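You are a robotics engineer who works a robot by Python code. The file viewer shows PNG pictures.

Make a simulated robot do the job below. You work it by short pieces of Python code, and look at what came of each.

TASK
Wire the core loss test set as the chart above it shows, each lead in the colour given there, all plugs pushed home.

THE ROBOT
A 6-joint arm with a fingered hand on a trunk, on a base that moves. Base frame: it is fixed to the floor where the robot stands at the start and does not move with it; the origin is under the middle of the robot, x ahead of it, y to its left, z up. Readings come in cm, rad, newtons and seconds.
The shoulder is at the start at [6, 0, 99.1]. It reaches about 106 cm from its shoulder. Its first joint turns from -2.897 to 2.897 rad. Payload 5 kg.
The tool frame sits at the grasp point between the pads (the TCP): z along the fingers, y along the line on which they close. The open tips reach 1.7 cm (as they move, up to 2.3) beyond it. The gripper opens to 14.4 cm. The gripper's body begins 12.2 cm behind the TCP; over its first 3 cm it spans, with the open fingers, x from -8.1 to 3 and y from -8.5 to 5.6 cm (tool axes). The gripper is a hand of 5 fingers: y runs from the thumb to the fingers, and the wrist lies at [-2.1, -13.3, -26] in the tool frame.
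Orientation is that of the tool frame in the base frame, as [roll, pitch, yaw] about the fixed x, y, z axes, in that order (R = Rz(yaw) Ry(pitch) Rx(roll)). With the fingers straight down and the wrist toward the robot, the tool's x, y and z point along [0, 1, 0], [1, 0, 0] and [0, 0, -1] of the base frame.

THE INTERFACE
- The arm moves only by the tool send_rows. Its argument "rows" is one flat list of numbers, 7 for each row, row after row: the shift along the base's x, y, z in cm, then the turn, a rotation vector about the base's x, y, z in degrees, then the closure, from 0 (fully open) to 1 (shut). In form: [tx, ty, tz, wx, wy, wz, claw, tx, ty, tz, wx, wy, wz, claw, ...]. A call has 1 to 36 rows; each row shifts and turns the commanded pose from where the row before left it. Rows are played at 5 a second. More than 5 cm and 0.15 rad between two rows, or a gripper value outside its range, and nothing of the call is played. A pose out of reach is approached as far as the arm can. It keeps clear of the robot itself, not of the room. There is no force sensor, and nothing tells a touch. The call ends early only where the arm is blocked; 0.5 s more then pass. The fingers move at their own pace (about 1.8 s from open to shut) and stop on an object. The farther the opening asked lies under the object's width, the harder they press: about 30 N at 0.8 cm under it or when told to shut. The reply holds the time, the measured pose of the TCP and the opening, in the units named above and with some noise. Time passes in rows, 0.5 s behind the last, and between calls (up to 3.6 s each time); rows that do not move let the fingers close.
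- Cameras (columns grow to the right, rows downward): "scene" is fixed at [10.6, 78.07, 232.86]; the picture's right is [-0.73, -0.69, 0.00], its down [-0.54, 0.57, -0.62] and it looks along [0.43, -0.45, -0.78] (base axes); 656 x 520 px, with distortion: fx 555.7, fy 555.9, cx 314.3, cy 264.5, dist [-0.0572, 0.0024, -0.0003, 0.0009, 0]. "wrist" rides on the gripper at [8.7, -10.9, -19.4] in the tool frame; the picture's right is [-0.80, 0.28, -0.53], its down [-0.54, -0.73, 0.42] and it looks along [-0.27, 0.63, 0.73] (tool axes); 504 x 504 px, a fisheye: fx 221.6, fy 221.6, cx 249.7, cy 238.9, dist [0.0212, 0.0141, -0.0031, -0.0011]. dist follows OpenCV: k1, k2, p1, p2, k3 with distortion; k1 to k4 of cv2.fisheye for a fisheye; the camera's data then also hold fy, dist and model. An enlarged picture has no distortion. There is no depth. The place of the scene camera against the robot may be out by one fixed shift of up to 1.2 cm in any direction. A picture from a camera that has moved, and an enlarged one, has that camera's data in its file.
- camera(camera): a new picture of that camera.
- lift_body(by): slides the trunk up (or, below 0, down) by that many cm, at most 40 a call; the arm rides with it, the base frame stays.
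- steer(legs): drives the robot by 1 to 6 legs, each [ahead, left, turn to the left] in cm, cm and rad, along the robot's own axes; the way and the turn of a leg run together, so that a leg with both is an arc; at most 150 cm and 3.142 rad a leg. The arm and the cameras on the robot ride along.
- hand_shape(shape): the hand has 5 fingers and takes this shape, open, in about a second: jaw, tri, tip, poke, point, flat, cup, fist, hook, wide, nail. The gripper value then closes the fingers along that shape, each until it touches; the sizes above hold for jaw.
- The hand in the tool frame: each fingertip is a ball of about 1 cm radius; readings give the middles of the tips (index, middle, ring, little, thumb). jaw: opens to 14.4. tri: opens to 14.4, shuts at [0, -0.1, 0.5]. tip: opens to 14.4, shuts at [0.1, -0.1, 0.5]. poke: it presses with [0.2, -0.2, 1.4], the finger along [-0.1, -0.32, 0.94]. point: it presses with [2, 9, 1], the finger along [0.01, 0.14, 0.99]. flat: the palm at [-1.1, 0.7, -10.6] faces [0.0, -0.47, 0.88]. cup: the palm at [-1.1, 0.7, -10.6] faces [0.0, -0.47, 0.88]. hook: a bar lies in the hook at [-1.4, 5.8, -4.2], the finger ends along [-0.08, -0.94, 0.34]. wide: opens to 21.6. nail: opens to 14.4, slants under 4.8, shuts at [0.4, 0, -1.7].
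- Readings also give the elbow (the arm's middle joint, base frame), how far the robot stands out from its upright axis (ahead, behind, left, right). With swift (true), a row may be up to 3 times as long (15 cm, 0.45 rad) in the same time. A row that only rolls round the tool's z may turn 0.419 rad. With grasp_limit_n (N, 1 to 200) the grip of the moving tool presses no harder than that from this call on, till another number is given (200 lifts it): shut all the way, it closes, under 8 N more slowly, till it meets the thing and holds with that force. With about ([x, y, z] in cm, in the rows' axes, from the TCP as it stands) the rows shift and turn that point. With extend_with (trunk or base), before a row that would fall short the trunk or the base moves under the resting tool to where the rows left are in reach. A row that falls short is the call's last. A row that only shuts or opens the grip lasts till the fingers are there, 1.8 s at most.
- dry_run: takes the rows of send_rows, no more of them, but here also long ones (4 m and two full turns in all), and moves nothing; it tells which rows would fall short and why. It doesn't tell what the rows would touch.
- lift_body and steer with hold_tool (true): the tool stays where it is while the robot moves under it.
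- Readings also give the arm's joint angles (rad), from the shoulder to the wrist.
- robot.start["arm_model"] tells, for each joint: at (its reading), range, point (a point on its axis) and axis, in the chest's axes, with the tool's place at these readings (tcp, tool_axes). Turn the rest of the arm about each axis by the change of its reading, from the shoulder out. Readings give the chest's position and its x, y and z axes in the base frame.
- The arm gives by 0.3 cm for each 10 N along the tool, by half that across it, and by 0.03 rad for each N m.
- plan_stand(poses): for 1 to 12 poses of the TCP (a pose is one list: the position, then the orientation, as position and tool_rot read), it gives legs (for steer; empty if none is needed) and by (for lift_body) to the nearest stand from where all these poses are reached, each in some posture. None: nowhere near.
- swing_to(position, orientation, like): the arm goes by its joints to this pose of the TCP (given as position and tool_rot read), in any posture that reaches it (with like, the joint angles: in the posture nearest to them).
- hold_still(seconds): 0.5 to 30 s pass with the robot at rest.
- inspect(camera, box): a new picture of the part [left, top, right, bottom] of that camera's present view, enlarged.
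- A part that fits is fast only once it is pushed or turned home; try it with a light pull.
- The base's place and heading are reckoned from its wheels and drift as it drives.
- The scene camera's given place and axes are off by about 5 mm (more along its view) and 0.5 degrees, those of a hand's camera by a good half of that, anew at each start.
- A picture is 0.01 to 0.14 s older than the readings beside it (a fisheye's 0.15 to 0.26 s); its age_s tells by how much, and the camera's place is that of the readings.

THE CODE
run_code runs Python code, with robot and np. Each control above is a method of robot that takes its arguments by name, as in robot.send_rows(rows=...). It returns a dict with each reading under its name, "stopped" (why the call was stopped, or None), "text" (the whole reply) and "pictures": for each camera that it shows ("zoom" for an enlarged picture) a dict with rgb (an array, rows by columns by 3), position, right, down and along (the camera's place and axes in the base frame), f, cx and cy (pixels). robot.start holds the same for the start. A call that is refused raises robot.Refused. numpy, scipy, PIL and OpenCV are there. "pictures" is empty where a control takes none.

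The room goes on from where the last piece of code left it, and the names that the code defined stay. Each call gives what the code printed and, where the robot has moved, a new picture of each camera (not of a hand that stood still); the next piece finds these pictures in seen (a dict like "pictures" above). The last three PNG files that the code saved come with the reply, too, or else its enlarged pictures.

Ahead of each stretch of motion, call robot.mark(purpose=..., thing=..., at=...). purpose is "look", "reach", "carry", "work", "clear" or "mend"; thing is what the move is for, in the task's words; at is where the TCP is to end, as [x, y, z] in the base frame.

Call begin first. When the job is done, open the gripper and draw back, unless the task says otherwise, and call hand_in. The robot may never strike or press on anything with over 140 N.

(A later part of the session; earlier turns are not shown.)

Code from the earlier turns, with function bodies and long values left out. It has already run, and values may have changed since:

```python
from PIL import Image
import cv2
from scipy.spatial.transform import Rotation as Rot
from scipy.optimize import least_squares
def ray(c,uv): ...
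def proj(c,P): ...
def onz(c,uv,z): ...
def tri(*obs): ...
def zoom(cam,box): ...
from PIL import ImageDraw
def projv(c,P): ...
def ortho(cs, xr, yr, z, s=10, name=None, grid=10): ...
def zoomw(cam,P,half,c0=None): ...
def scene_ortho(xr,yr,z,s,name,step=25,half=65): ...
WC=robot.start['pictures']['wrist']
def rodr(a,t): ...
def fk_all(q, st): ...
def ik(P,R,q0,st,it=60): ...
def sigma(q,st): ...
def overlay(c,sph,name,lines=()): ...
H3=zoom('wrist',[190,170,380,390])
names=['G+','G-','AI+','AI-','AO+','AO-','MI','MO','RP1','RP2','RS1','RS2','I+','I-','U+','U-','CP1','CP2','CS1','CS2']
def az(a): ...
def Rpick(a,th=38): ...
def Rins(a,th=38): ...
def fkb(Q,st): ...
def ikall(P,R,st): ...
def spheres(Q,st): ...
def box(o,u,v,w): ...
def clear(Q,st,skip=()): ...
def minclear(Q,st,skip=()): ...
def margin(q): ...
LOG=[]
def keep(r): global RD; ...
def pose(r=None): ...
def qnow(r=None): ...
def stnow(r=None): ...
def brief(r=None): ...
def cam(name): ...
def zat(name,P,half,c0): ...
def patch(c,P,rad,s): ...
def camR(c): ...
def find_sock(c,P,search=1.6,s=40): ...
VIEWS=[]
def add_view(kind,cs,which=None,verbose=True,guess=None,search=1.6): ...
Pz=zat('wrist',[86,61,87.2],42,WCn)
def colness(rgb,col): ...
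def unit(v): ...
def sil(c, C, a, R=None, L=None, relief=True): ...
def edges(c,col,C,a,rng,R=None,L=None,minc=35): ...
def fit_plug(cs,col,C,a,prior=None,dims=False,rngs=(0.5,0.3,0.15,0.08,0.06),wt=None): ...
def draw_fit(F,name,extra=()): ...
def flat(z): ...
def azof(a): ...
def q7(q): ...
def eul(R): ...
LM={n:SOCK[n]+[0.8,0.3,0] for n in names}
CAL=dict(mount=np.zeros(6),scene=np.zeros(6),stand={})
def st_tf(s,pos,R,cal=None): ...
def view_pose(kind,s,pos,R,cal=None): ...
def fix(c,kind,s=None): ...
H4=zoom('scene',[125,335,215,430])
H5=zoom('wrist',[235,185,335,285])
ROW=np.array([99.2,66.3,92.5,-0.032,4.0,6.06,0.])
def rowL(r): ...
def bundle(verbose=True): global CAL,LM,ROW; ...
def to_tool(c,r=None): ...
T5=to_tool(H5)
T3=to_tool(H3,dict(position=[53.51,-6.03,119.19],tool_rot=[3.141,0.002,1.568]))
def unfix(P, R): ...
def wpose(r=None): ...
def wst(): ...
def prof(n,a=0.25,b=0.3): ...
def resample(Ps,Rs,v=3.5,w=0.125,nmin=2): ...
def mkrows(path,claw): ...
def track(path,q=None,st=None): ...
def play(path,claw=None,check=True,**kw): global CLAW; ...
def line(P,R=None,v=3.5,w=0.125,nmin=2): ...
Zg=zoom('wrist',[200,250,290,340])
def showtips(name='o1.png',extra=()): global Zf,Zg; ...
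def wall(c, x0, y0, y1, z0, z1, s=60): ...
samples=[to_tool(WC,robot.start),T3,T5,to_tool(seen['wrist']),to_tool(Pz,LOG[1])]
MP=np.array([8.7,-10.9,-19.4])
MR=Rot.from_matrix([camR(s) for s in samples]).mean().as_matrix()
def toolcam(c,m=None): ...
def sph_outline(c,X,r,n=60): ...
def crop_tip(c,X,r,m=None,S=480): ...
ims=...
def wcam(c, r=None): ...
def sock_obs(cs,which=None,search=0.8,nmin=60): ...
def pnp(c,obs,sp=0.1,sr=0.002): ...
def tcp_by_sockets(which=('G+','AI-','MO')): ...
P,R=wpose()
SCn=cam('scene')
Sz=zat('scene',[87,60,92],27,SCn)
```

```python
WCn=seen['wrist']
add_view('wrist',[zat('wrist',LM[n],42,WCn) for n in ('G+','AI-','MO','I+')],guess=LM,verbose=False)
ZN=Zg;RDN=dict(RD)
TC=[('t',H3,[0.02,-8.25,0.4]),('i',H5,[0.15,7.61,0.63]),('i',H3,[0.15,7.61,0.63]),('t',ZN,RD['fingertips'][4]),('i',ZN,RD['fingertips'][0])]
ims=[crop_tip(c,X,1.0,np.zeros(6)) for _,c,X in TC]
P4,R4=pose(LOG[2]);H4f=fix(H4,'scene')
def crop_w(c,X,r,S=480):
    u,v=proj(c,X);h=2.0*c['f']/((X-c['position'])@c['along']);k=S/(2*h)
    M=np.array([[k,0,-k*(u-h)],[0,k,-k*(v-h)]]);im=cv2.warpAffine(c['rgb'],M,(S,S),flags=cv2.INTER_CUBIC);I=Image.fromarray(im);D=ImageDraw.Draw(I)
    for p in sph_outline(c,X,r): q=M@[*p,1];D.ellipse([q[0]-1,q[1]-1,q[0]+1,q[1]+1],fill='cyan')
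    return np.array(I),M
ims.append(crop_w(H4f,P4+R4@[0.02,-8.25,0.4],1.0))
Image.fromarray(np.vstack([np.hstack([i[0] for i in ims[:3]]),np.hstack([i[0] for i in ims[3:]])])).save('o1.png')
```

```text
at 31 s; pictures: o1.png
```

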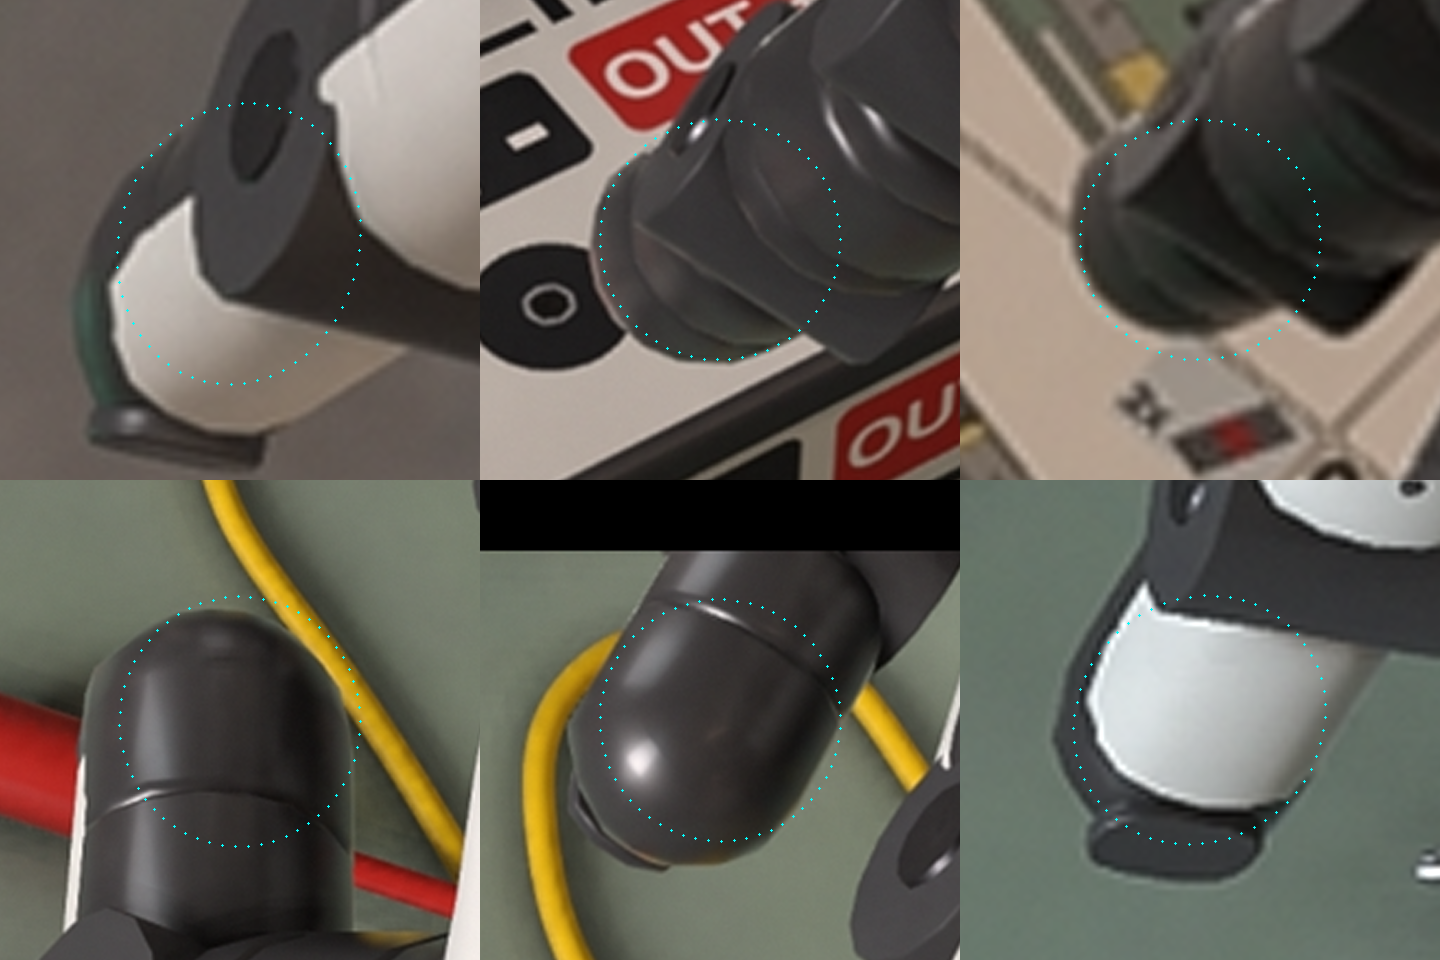

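```python
FT=[] # fingertip observations: (tool point, camera direction)
for (k,c,X),(im,M),uv in zip([TC[0],TC[1],TC[3],TC[4]],[ims[0],ims[1],ims[3],ims[4]],[(205,275),(233,245),(218,265),(220,262)]):
    p=(np.array(uv)-M[:,2])/M[0,0];FT.append((np.array(X),unit([(p[0]-c['cx'])/c['f'],(p[1]-c['cy'])/c['f'],1])))
import inspect as _i
def bundle(verbose=True):
    global LM,CAL,ROW
    stands=sorted({V['stand'] for V in VIEWS if V['kind']=='wrist'}-{1});Wv=[V for V in VIEWS if V['obs']]
    def unpack(p):
        cal=dict(mount=p[:6],scene=p[6:12],stand={s:p[12+6*i:18+6*i] for i,s in enumerate(stands)});k=12+6*len(stands)
        return cal,rowL(p[k:k+7]),p[k+7:].reshape(-1,6),p[k:k+7]
    def res(p,split=False):
        cal,L,dv,row=unpack(p);o=[]
        for V,d in zip(Wv,dv):
            pos,R=view_pose(V['kind'],V['stand'],V['pos'],V['R'],cal);pos=pos+d[:3];R=R@Rot.from_rotvec(d[3:]).as_matrix()
            X=(L[[names.index(n) for n in V['obs']]]-pos)@R;dist=np.linalg.norm(X,axis=1)[:,None]
            o.append(((X/dist-np.array(list(V['obs'].values())))/np.hypot(0.00005 if V['kind']=='scene' else 0.0002,0.005/dist)).ravel())
        if split: return o,dv
        t=toolcam({},cal['mount'])
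        for X,d in FT: x=camR(t).T@(X-t['position']);o.append((x-d*(x@d))/0.09)
        o+=[cal['mount']/[.3,.3,.5,.005,.005,.005],cal['scene']/[1,1,1,.008,.008,.008],[row[6]/0.001,(row[4]-4)/0.005]]
        o+=[x/[2,2,.08,.001,.001,.03] for x in cal['stand'].values()]
        o+=[d/([.08,.08,.08,.002,.002,.002] if V['kind']=='wrist' else [.001,.001,.001,1e-5,1e-5,1e-5]) for V,d in zip(Wv,dv)]
        return np.concatenate(o)
    p0=np.r_[CAL['mount'],CAL['scene'],np.concatenate([CAL['stand'].get(s,np.zeros(6)) for s in stands]+[[]]),ROW,np.zeros(6*len(Wv))]
    f=least_squares(res,p0,x_scale='jac',loss='soft_l1',f_scale=2,max_nfev=30);cal,L,dv,ROW=unpack(f.x);CAL=cal;LM={n:L[i] for i,n in enumerate(names)}
    if verbose:
        sd=np.sqrt(np.diag(np.linalg.inv(f.jac.T@f.jac)));k=12+6*len(stands)
        print('mount',CAL['mount'][:3],CAL['mount'][3:]*1000,'sd',sd[:3],sd[3:6]*1000);print('scene',CAL['scene'][:3],CAL['scene'][3:]*1000);print('stands',{s:(v[:3],v[3:]*1000) for s,v in CAL['stand'].items()})
        print('row',ROW.round(4).tolist(),'sd',sd[k:k+7].round(3).tolist())
        o,dv=res(f.x,True);print('rms',[round(float(np.sqrt((x**2).mean())),2) for x in o]);print('dv',[(round(float(np.linalg.norm(d[:3])),2),round(float(np.linalg.norm(d[3:])*1000),1)) for d in dv])
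bundle()
Zi=zoom('wrist',[225,190,315,280]);Image.fromarray(Zi['rgb']).resize((1008,1008),Image.BICUBIC).save('o1.png')
o,d=ray(toolcam(ZN),(365/2,845/2));print('thumb IP',o+d*(1.7-o[0])/d[0],o+d*(1.9-o[0])/d[0])
```

```text
mount [ 0.14 -0.1   0.45] [-1.27  1.79  2.4 ] sd [0.06 0.07 0.18] [1.99 2.12 2.25]
scene [ 0.24 -0.13  0.06] [-4.65 -2.36 10.03]
stands {0: (array([-0.01, -0.35,  0.03]), array([ 0.2 , -0.02,  6.  ]))}
row [99.629, 65.9557, 92.0687, -0.0347, 4.0015, 6.0723, -0.0003] sd [0.112, 0.09, 0.178, 0.003, 0.004, 0.009, 0.001]
rms [0.19, 0.33, 0.21, 0.13, 0.19, 0.31]
dv [(0.03, 2.7), (0.0, 0.0), (0.11, 1.0), (0.03, 1.6), (0.07, 1.7), (0.12, 2.2)]
thumb IP [ 1.7  -5.85 -3.99] [ 1.9  -5.98 -4.44]
at 31 s; pictures: o1.png
```

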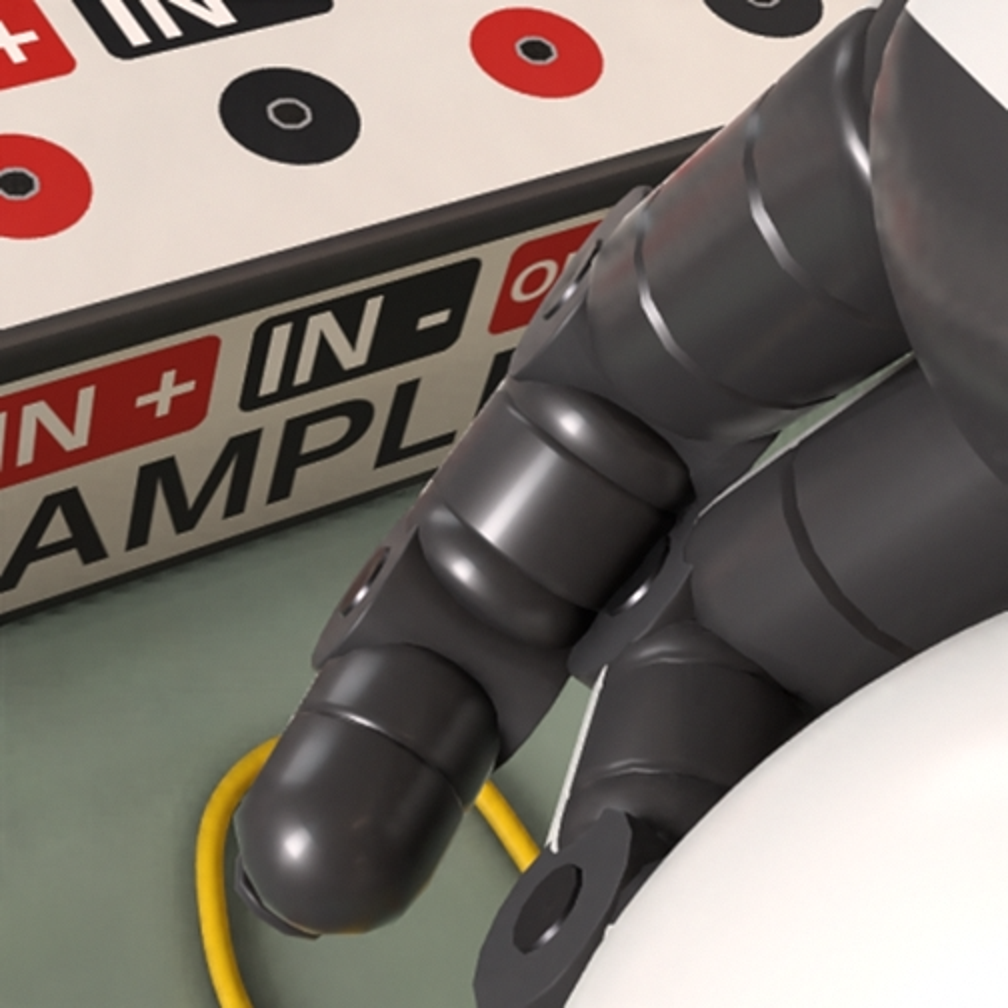

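```python
ZT=86.2;TH=32;G=np.array([0.33,-0.03,-1.7])
Zf=wcam(ZN)
Fa=fit_plug([Zf],'r',onz(Zf,(375/2,560/2),86.8),az(43),flat(86.8));print(Fa['C'],azof(Fa['a']),Fa['n'],Fa['rms'])
tipa=onz(Zf,(176/2,500/2),86.8);fa=onz(Zf,(284/2,540/2),86.8);tipb=onz(Zf,(49/2,842/2),86.8);fb=onz(Zf,(170/2,873/2),86.8)
print(tipa,fa,azof(tipa-fa),tipb,fb,azof(tipb-fb))
o,d=ray(toolcam(Zi),(362/2,582/2));print('index DIP',o+d*(1.6-o[0])/d[0])
o,d=ray(toolcam(Zi),(548/2,907/2));print('middle DIP',o+d*(-0.15-o[0])/d[0])
```

```text
[88.17 60.53 86.8 ] 43.87615821861761 [31] [0.09]
[90.08 62.37 86.8 ] [89.04 61.44 86.8 ] 41.67852250142613 [87.16 65.22 86.8 ] [86.25 64.21 86.8 ] 47.85955473490008
index DIP [ 1.6   3.68 -2.92]
middle DIP [-0.15  0.28 -4.77]
at 31 s; pictures: none, as the robot has not moved
```

```python
C=np.array([85.33,63.25,86.8]);a=az(46.3);R=Rpick(46.3,TH);Gw=C-0.05*a-0.22*R[:,1];Gw[2]=ZT+1.25
robot.mark(purpose='reach',thing='red lead, first plug',at=(Gw-R@G).tolist())
P0_,R0_=wpose();Pt=Gw-R@G
path=resample([P0_,Pt+[0,0,3.5],Pt+[0,0,1.5],Pt],[R0_,R,R,R],v=1.3);play(path+[path[-1]])
print(tcp_by_sockets()[0],Pt,RD['fingertips']);showtips()
```

```text
t 33.3 stop None pos [85.65, 63.63, 86.04] rot [3.13, -0.56, 0.817] w 2.26 tips [0.36, 2.18, -1.59] [0.31, -2.23, -1.81] q [-0.39  0.58  2.19  1.01 -0.62  0.57] st [ 20.85  45.48 116.12   0.01]
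  err [ 0.06 -0.16  0.21] [-6. -8.  3.] rows 10
[85.53 63.59 86.12] [85.59 63.79 85.83] [[0.36, 2.18, -1.59], [-1.23, -0.49, -6.74], [-3.53, -1.0, -7.94], [-5.18, -1.22, -8.79], [0.31, -2.23, -1.81]]
at 33 s; pictures: scene, wrist, o1.png
```

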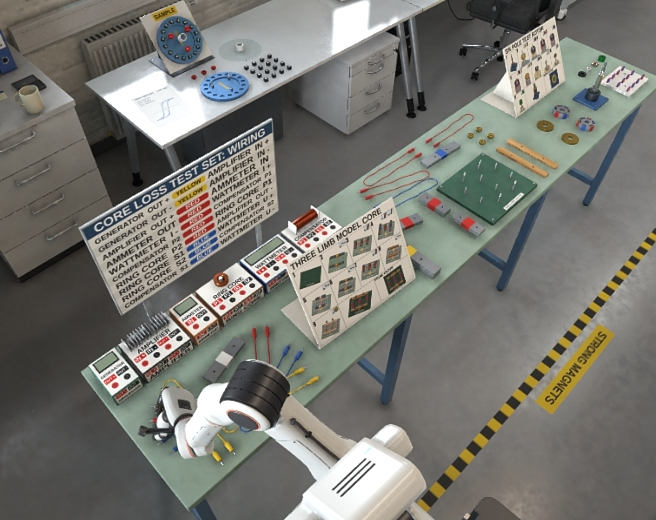

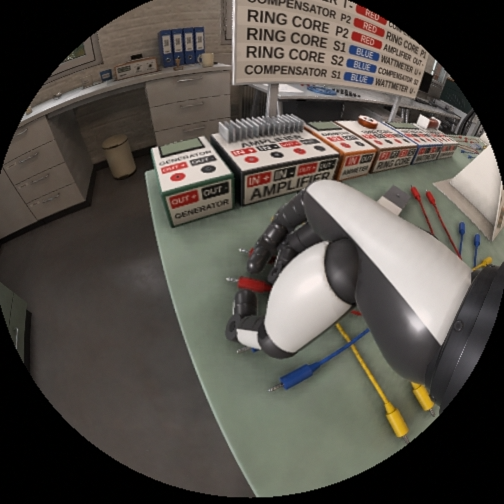

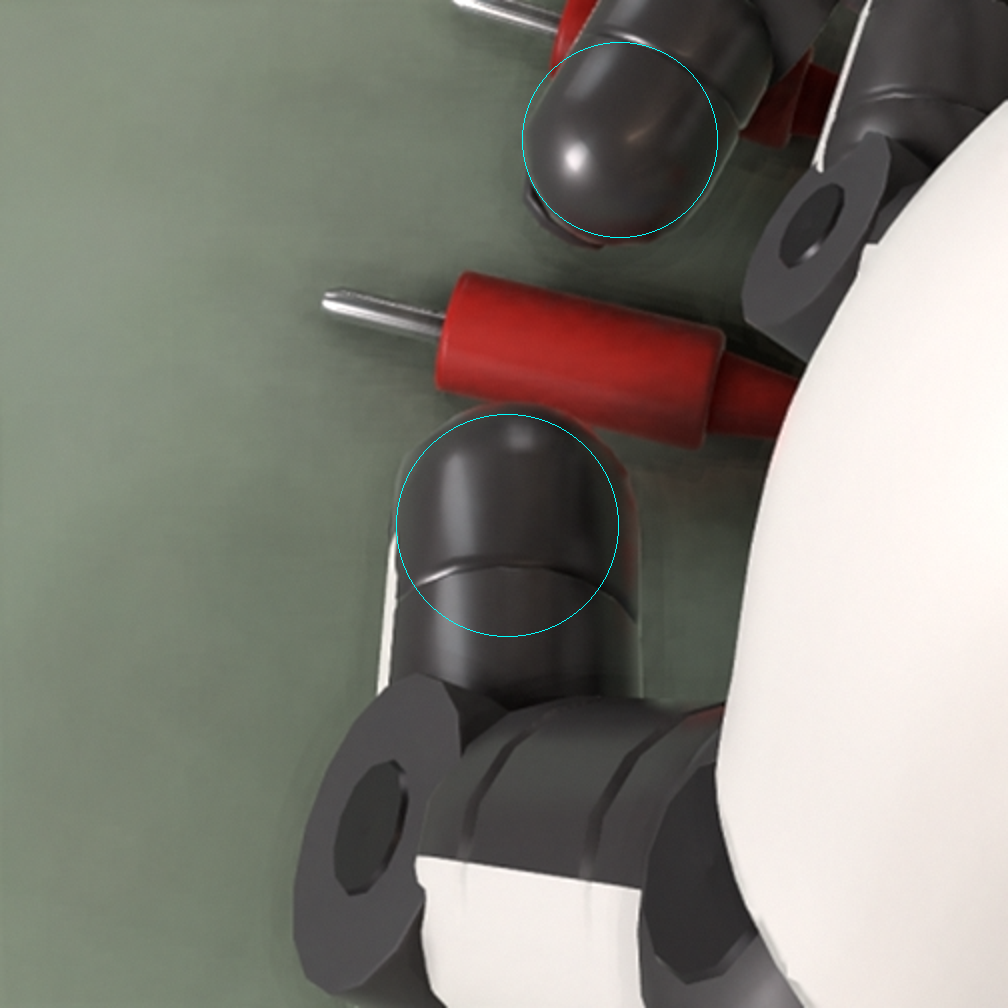

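```python
keep(robot.send_rows(rows=[0,0,0,0,0,0,1]*3,grasp_limit_n=5));CLAW=1;brief()
print(tcp_by_sockets()[0],RD['fingertips']);showtips()
```

```text
t 35.2 stop None pos [85.64, 63.65, 86.06] rot [3.128, -0.56, 0.819] w 0.72 tips [0.46, 1.18, -1.69] [0.33, -1.55, -1.76] q [-0.39  0.58  2.19  1.01 -0.63  0.57] st [ 20.85  45.49 116.11   0.01]
[85.55 63.56 86.17] [[0.46, 1.18, -1.69], [-1.18, -0.57, -7.85], [-3.51, -0.87, -8.84], [-5.23, -0.94, -9.63], [0.33, -1.55, -1.76]]
at 35 s; pictures: scene, wrist, o1.png
```

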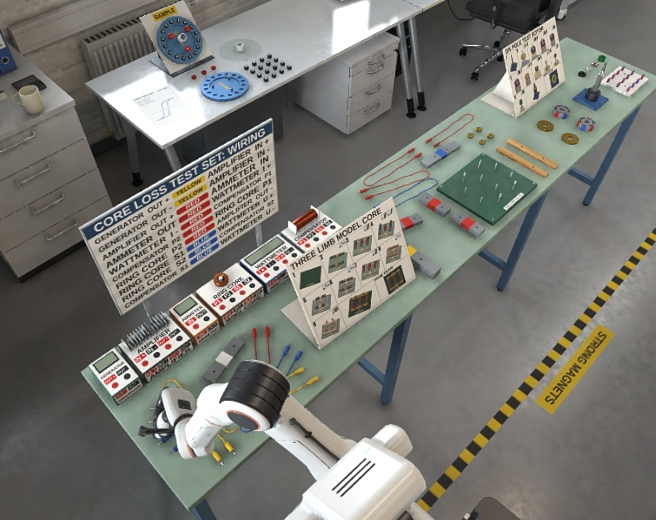

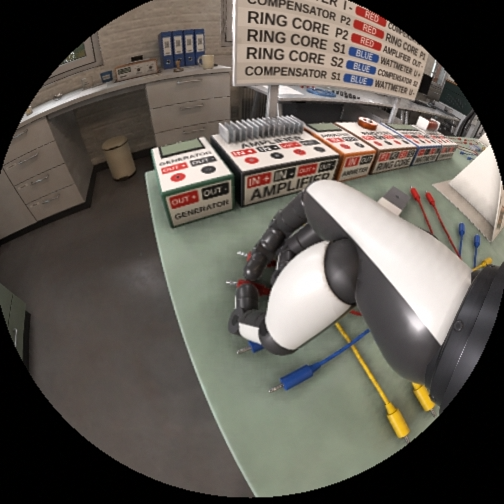

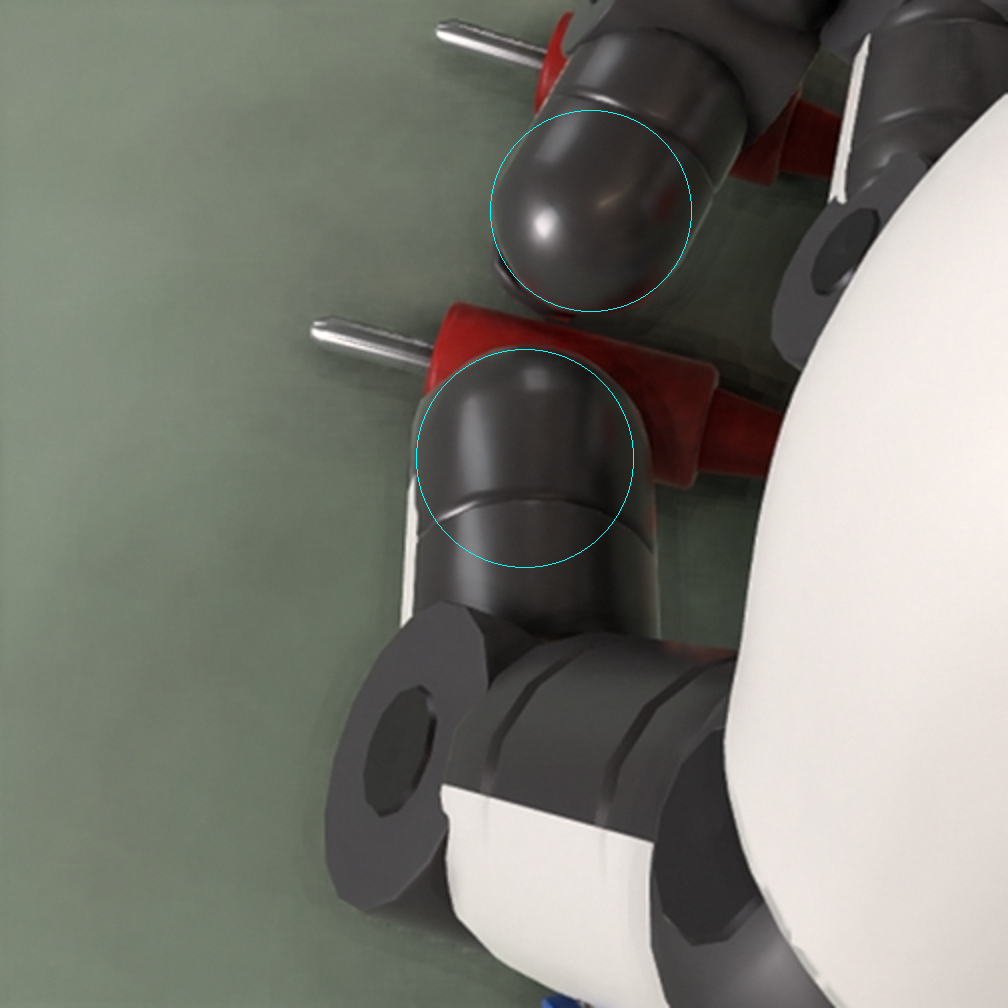

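```python
robot.mark(purpose='mend',thing='red lead, first plug',at=[85.6,63.7,85.7])
rv=np.degrees(-0.02*az(46.3));d=-0.15*R[:,1]
keep(robot.send_rows(rows=[0,0,0,0,0,0,0.85]*2));CLAW=0.85;brief();print(tcp_by_sockets()[0])
keep(robot.send_rows(rows=[d[0]/2,d[1]/2,-0.25,*(rv/2),0.85]*2+[0,0,0,0,0,0,0.85]*3));brief()
print(tcp_by_sockets()[0],RD['fingertips']);showtips()
```

```text
t 36.9 stop None pos [85.65, 63.68, 86.07] rot [3.128, -0.56, 0.821] w 2.42 tips [0.28, 2.37, -1.52] [0.26, -2.19, -1.69] q [-0.39  0.58  2.19  1.01 -0.63  0.57] st [ 20.84  45.5  116.11   0.01]
[85.56 63.56 86.22]
t 39.1 stop None pos [85.47, 63.88, 85.97] rot [3.094, -0.562, 0.841] w 2.25 tips [0.42, 2.03, -1.51] [0.29, -2.19, -1.82] q [-0.41  0.59  2.19  1.02 -0.67  0.59] st [ 20.82  45.49 116.11   0.01]
[85.47 63.63 86.01] [[0.42, 2.03, -1.51], [-1.12, -0.57, -6.73], [-3.48, -1.15, -7.94], [-5.15, -1.1, -8.79], [0.29, -2.19, -1.82]]
at 40 s; pictures: scene, wrist, o1.png
```

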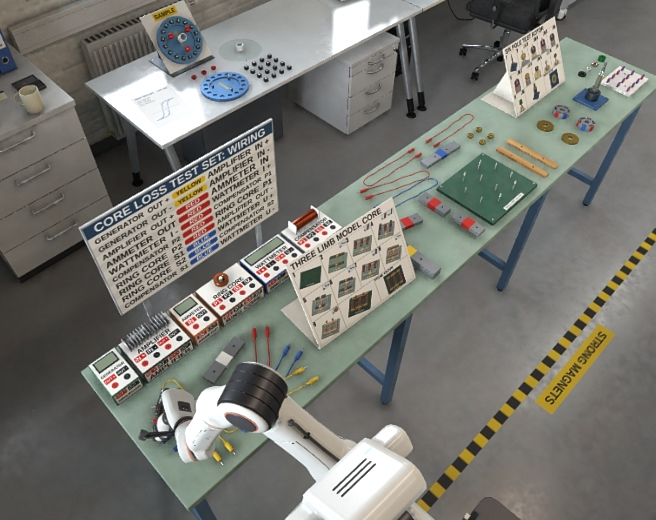

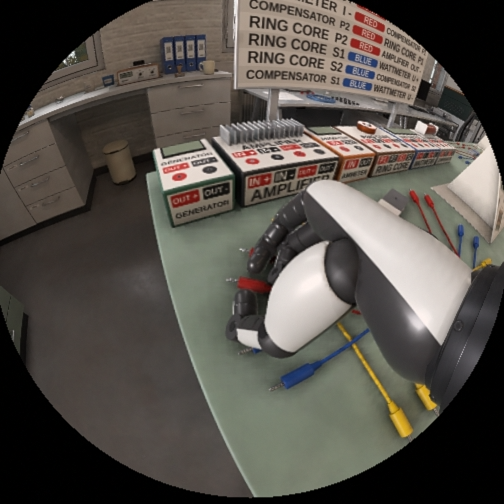

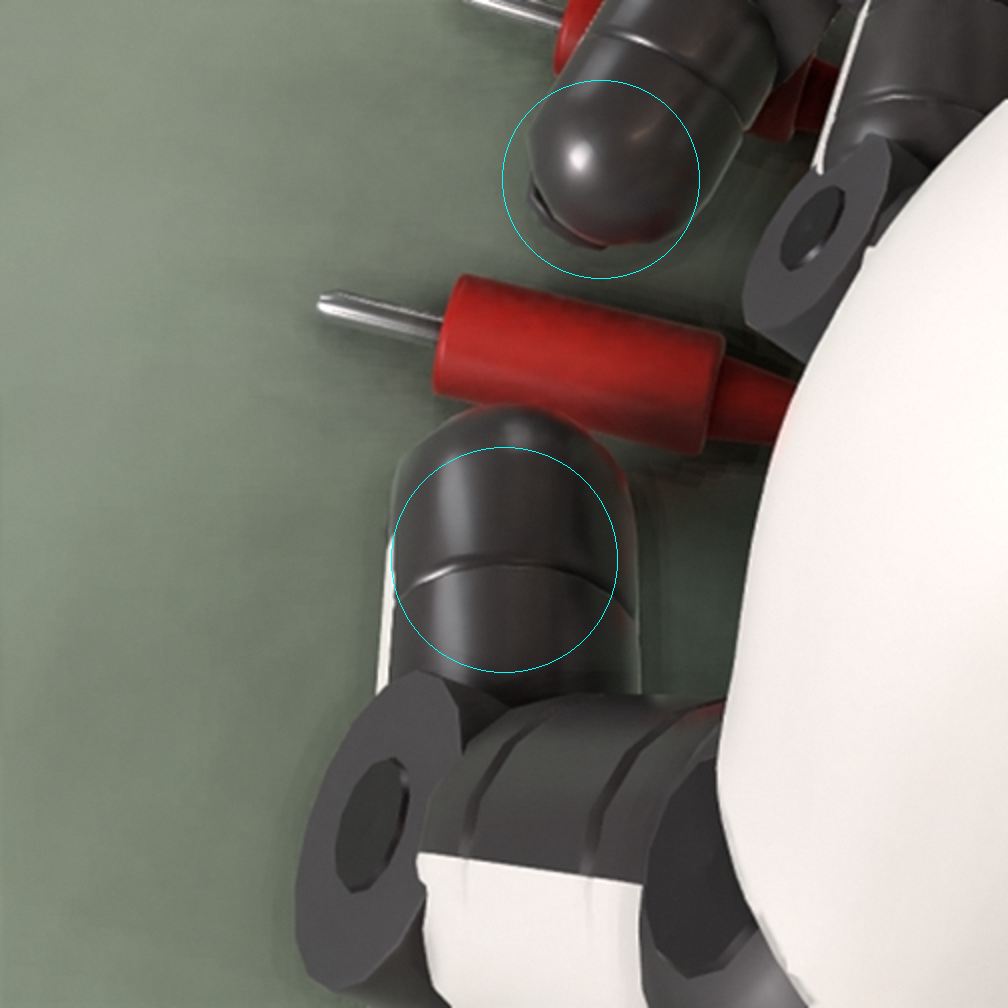

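```python
keep(robot.send_rows(rows=[0,0,0,0,0,0,1]*3,grasp_limit_n=5));CLAW=1;brief()
print(tcp_by_sockets()[0],RD['fingertips']);showtips()
```

```text
t 41.7 stop None pos [85.42, 63.83, 85.92] rot [3.096, -0.563, 0.836] w 0.58 tips [0.48, 1.07, -1.7] [0.33, -1.61, -1.68] q [-0.41  0.59  2.19  1.02 -0.67  0.59] st [ 20.85  45.47 116.     0.01]
[85.35 63.6  85.94] [[0.48, 1.07, -1.7], [-1.26, -0.62, -7.82], [-3.51, -0.99, -8.85], [-5.24, -0.94, -9.51], [0.33, -1.61, -1.68]]
at 42 s; pictures: scene, wrist, o1.png
```

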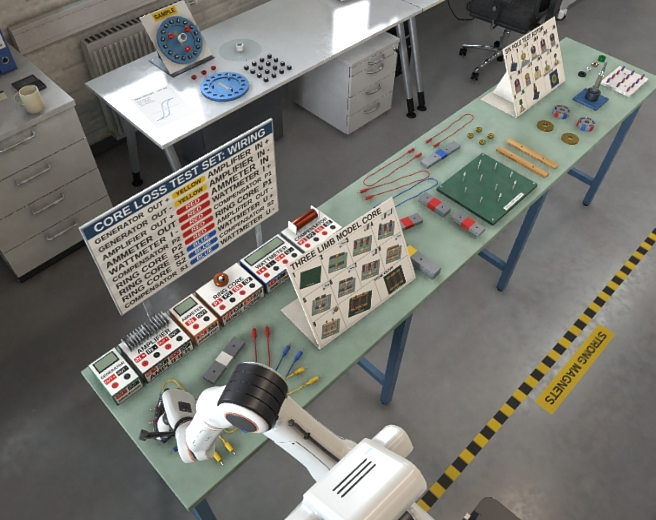

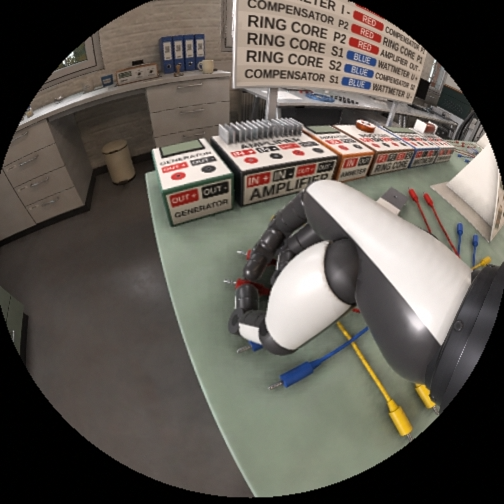

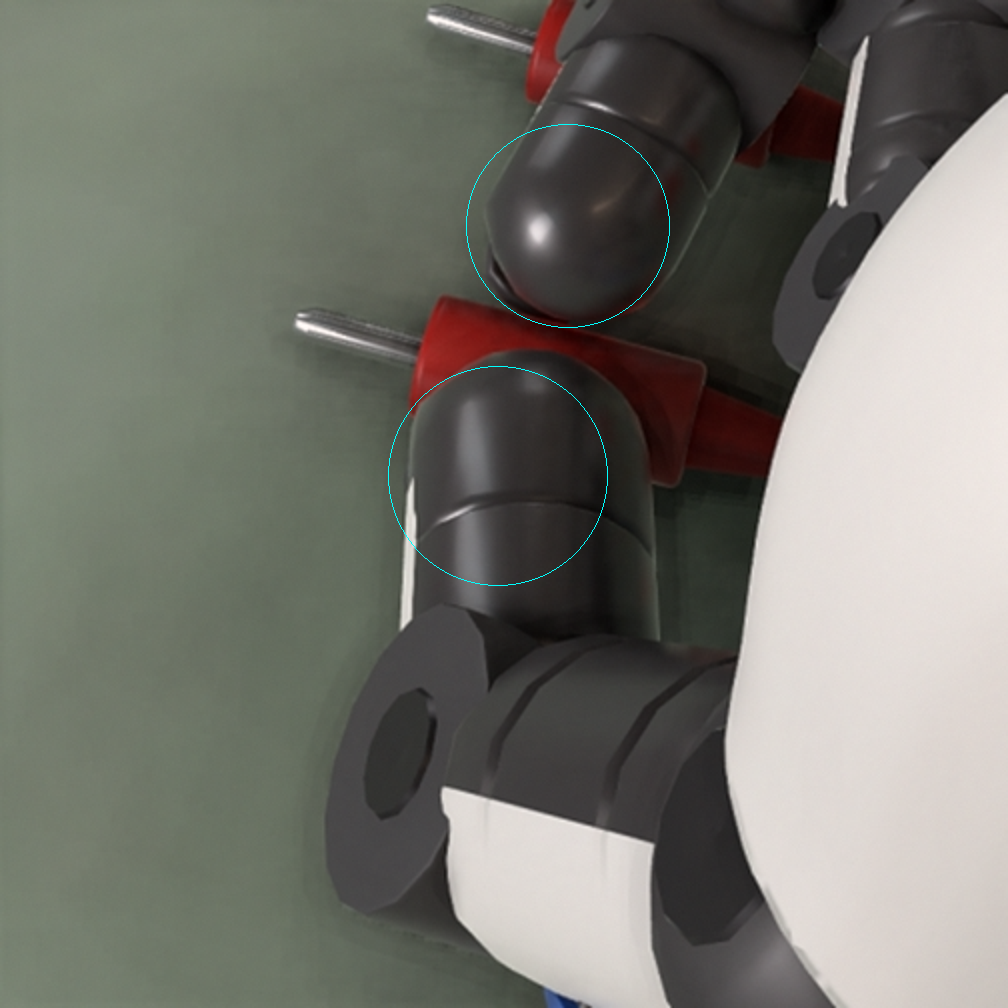

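```python
robot.mark(purpose='carry',thing='red lead, first plug',at=[85.4,63.8,89])
keep(robot.send_rows(rows=[0,0,0.8,0,0,0,1]*4+[0,0,0,0,0,0,1]));brief()
print(RD['fingertips']);showtips()
SCn=cam('scene');Sz=zat('scene',[85,63,89],27,SCn);Image.fromarray(Sz['rgb']).save('o2.png')
```

```text
t 42.9 stop None pos [85.37, 63.73, 88.45] rot [3.116, -0.559, 0.826] w 0.48 tips [0.52, 1.24, -1.61] [0.38, -1.54, -1.76] q [-0.41  0.51  2.21  1.09 -0.61  0.48] st [ 20.82  45.58 116.03   0.01]
[[0.52, 1.24, -1.61], [-1.1, -0.54, -7.69], [-3.61, -0.9, -8.83], [-5.13, -1.04, -9.53], [0.38, -1.54, -1.76]]
at 43 s; pictures: scene, wrist, o1.png, o2.png
```

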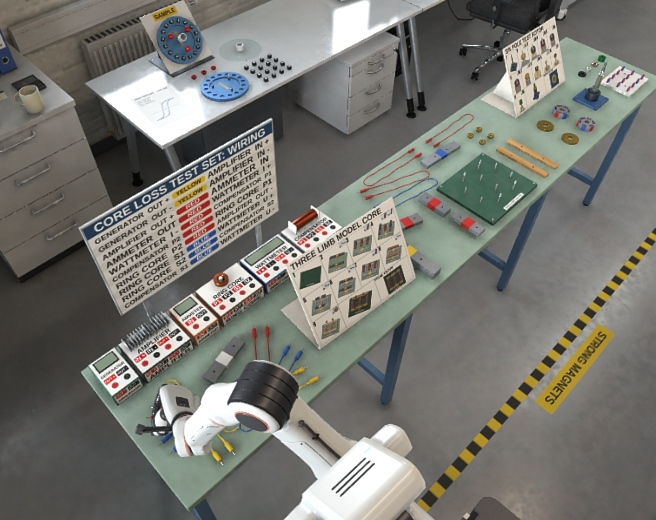

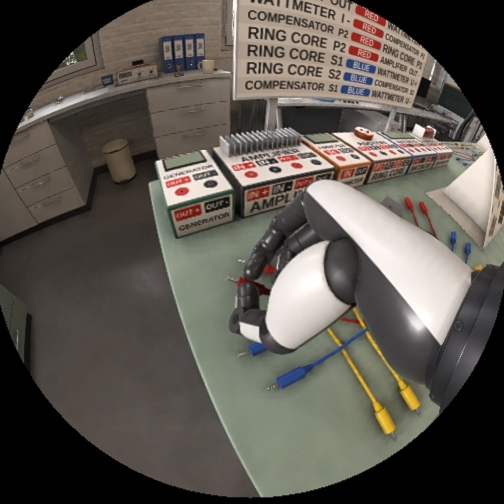

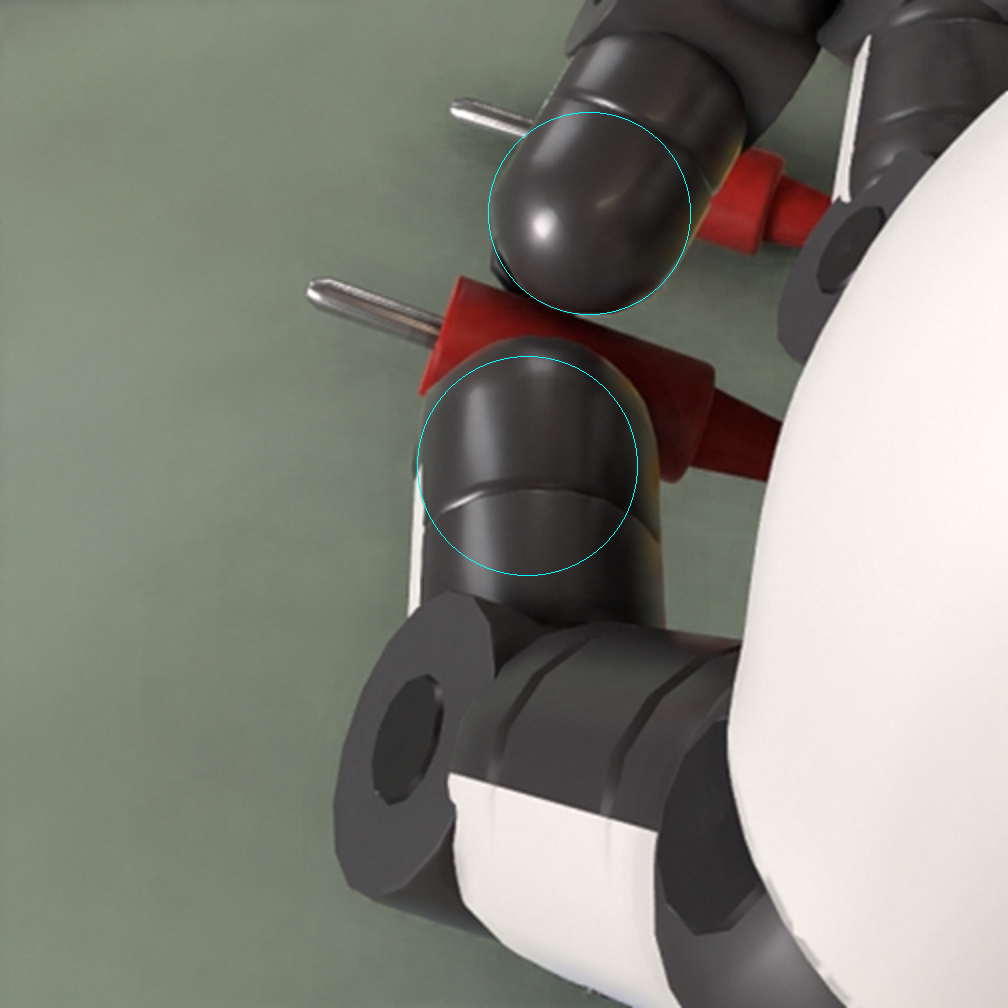

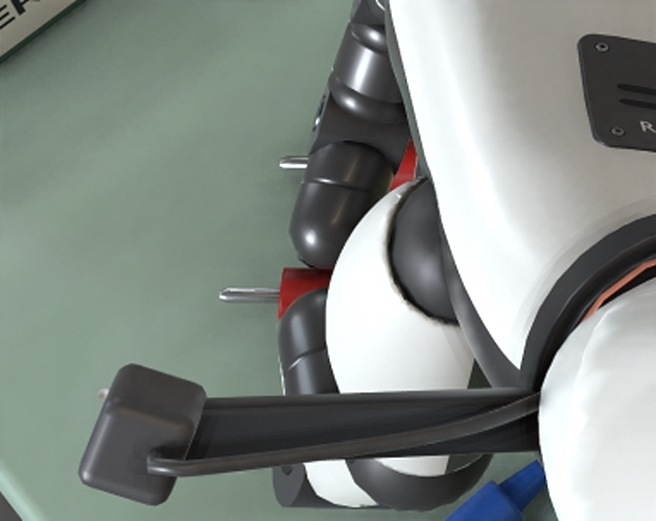

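```python
def inhand(col,C0=None,a0=None,name='o1.png',show=True):
    global Zg
    Zg=zoom('wrist',[205,240,289,324]);c=toolcam(Zg)
    C0=np.array([0.0,-0.15,-1.1]) if C0 is None else C0;a0=np.array([np.cos(.45),0,np.sin(.45)]) if a0 is None else a0
    F=fit_plug([c],col,C0,a0,lambda C,a:[(C[1]+0.15)/0.15,a[1]/0.08],rngs=(0.4,0.25,0.15,0.08,0.06))
    print('C',F['C'],'a',F['a'],'theta %.1f'%np.degrees(np.arctan2(F['a'][2],F['a'][0])),'tip',F['C']+2.7*F['a'],F['n'],F['rms'])
    if show: draw_fit(F,name)
    return F
F0=inhand('r')
keep(robot.send_rows(rows=[0,0,0,0,0,0,1]*4,grasp_limit_n=15));brief()
F1=inhand('r',F0['C'],F0['a'],'o2.png');showtips('o3.png')
```

```text
C [-0.05 -0.15 -1.01] a [ 0.93 -0.02  0.38] theta 22.3 tip [ 2.45 -0.19  0.02] [23] [0.19]
t 44.2 stop None pos [85.37, 63.75, 88.41] rot [3.116, -0.559, 0.826] w 0.47 tips [0.52, 1.24, -1.61] [0.38, -1.54, -1.76] q [-0.41  0.51  2.21  1.08 -0.61  0.49] st [ 20.82  45.58 116.03   0.01]
C [-0.08 -0.13 -0.9 ] a [0.94 0.03 0.35] theta 20.2 tip [ 2.46 -0.05  0.04] [22] [0.14]
at 44 s; pictures: scene, wrist, o1.png, o2.png, o3.png
```

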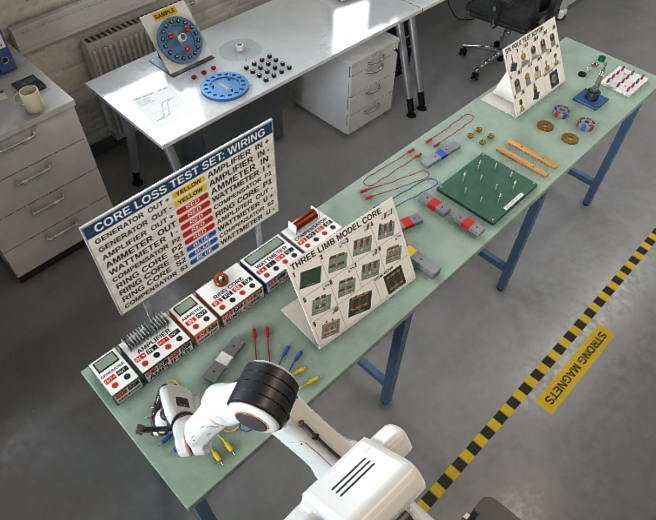

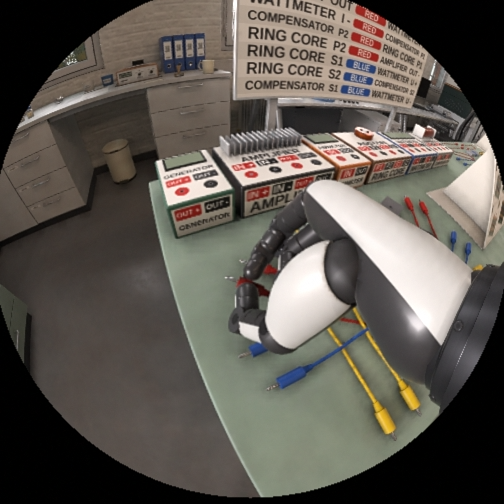

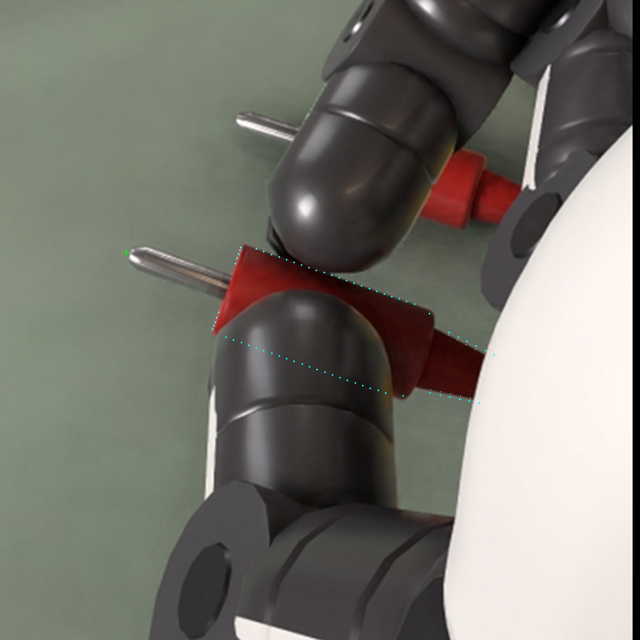

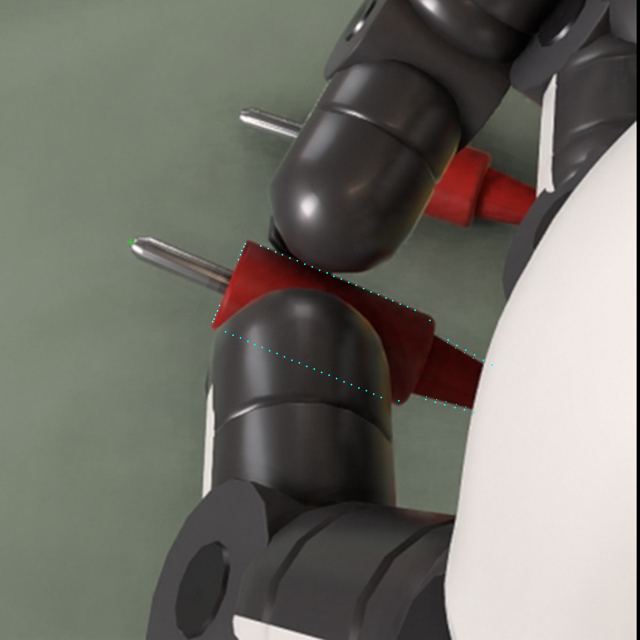

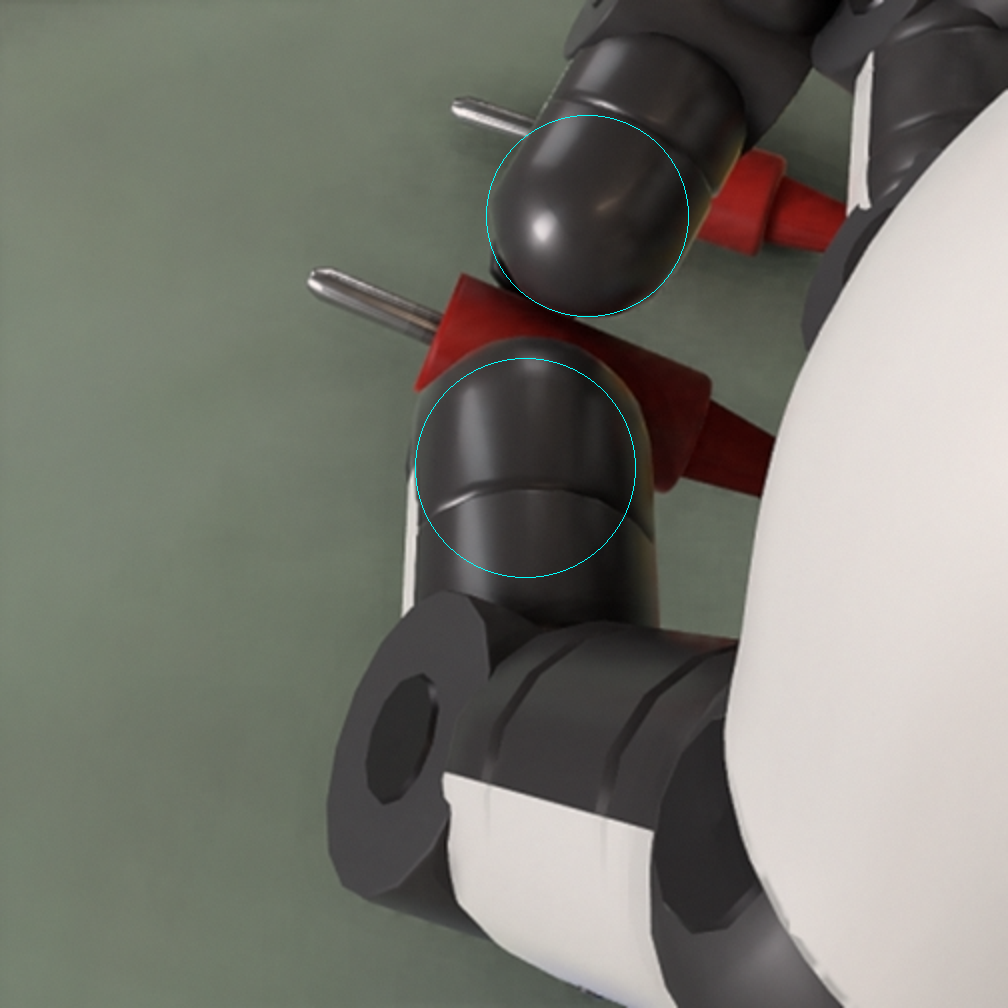

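```python
keep(robot.hold_still(seconds=2));brief()
F1=inhand('r',F1['C'],F1['a'],'o2.png')
```

```text
t 46.3 stop None pos [85.37, 63.75, 88.4] rot [3.116, -0.559, 0.826] w 0.47 tips [0.52, 1.24, -1.61] [0.38, -1.54, -1.76] q [-0.41  0.51  2.21  1.08 -0.61  0.49] st [ 20.82  45.58 116.03   0.01]
C [-0.08 -0.13 -0.89] a [0.94 0.03 0.34] theta 20.2 tip [ 2.45 -0.05  0.04] [21] [0.18]
at 46 s; pictures: scene, wrist, o2.png
```

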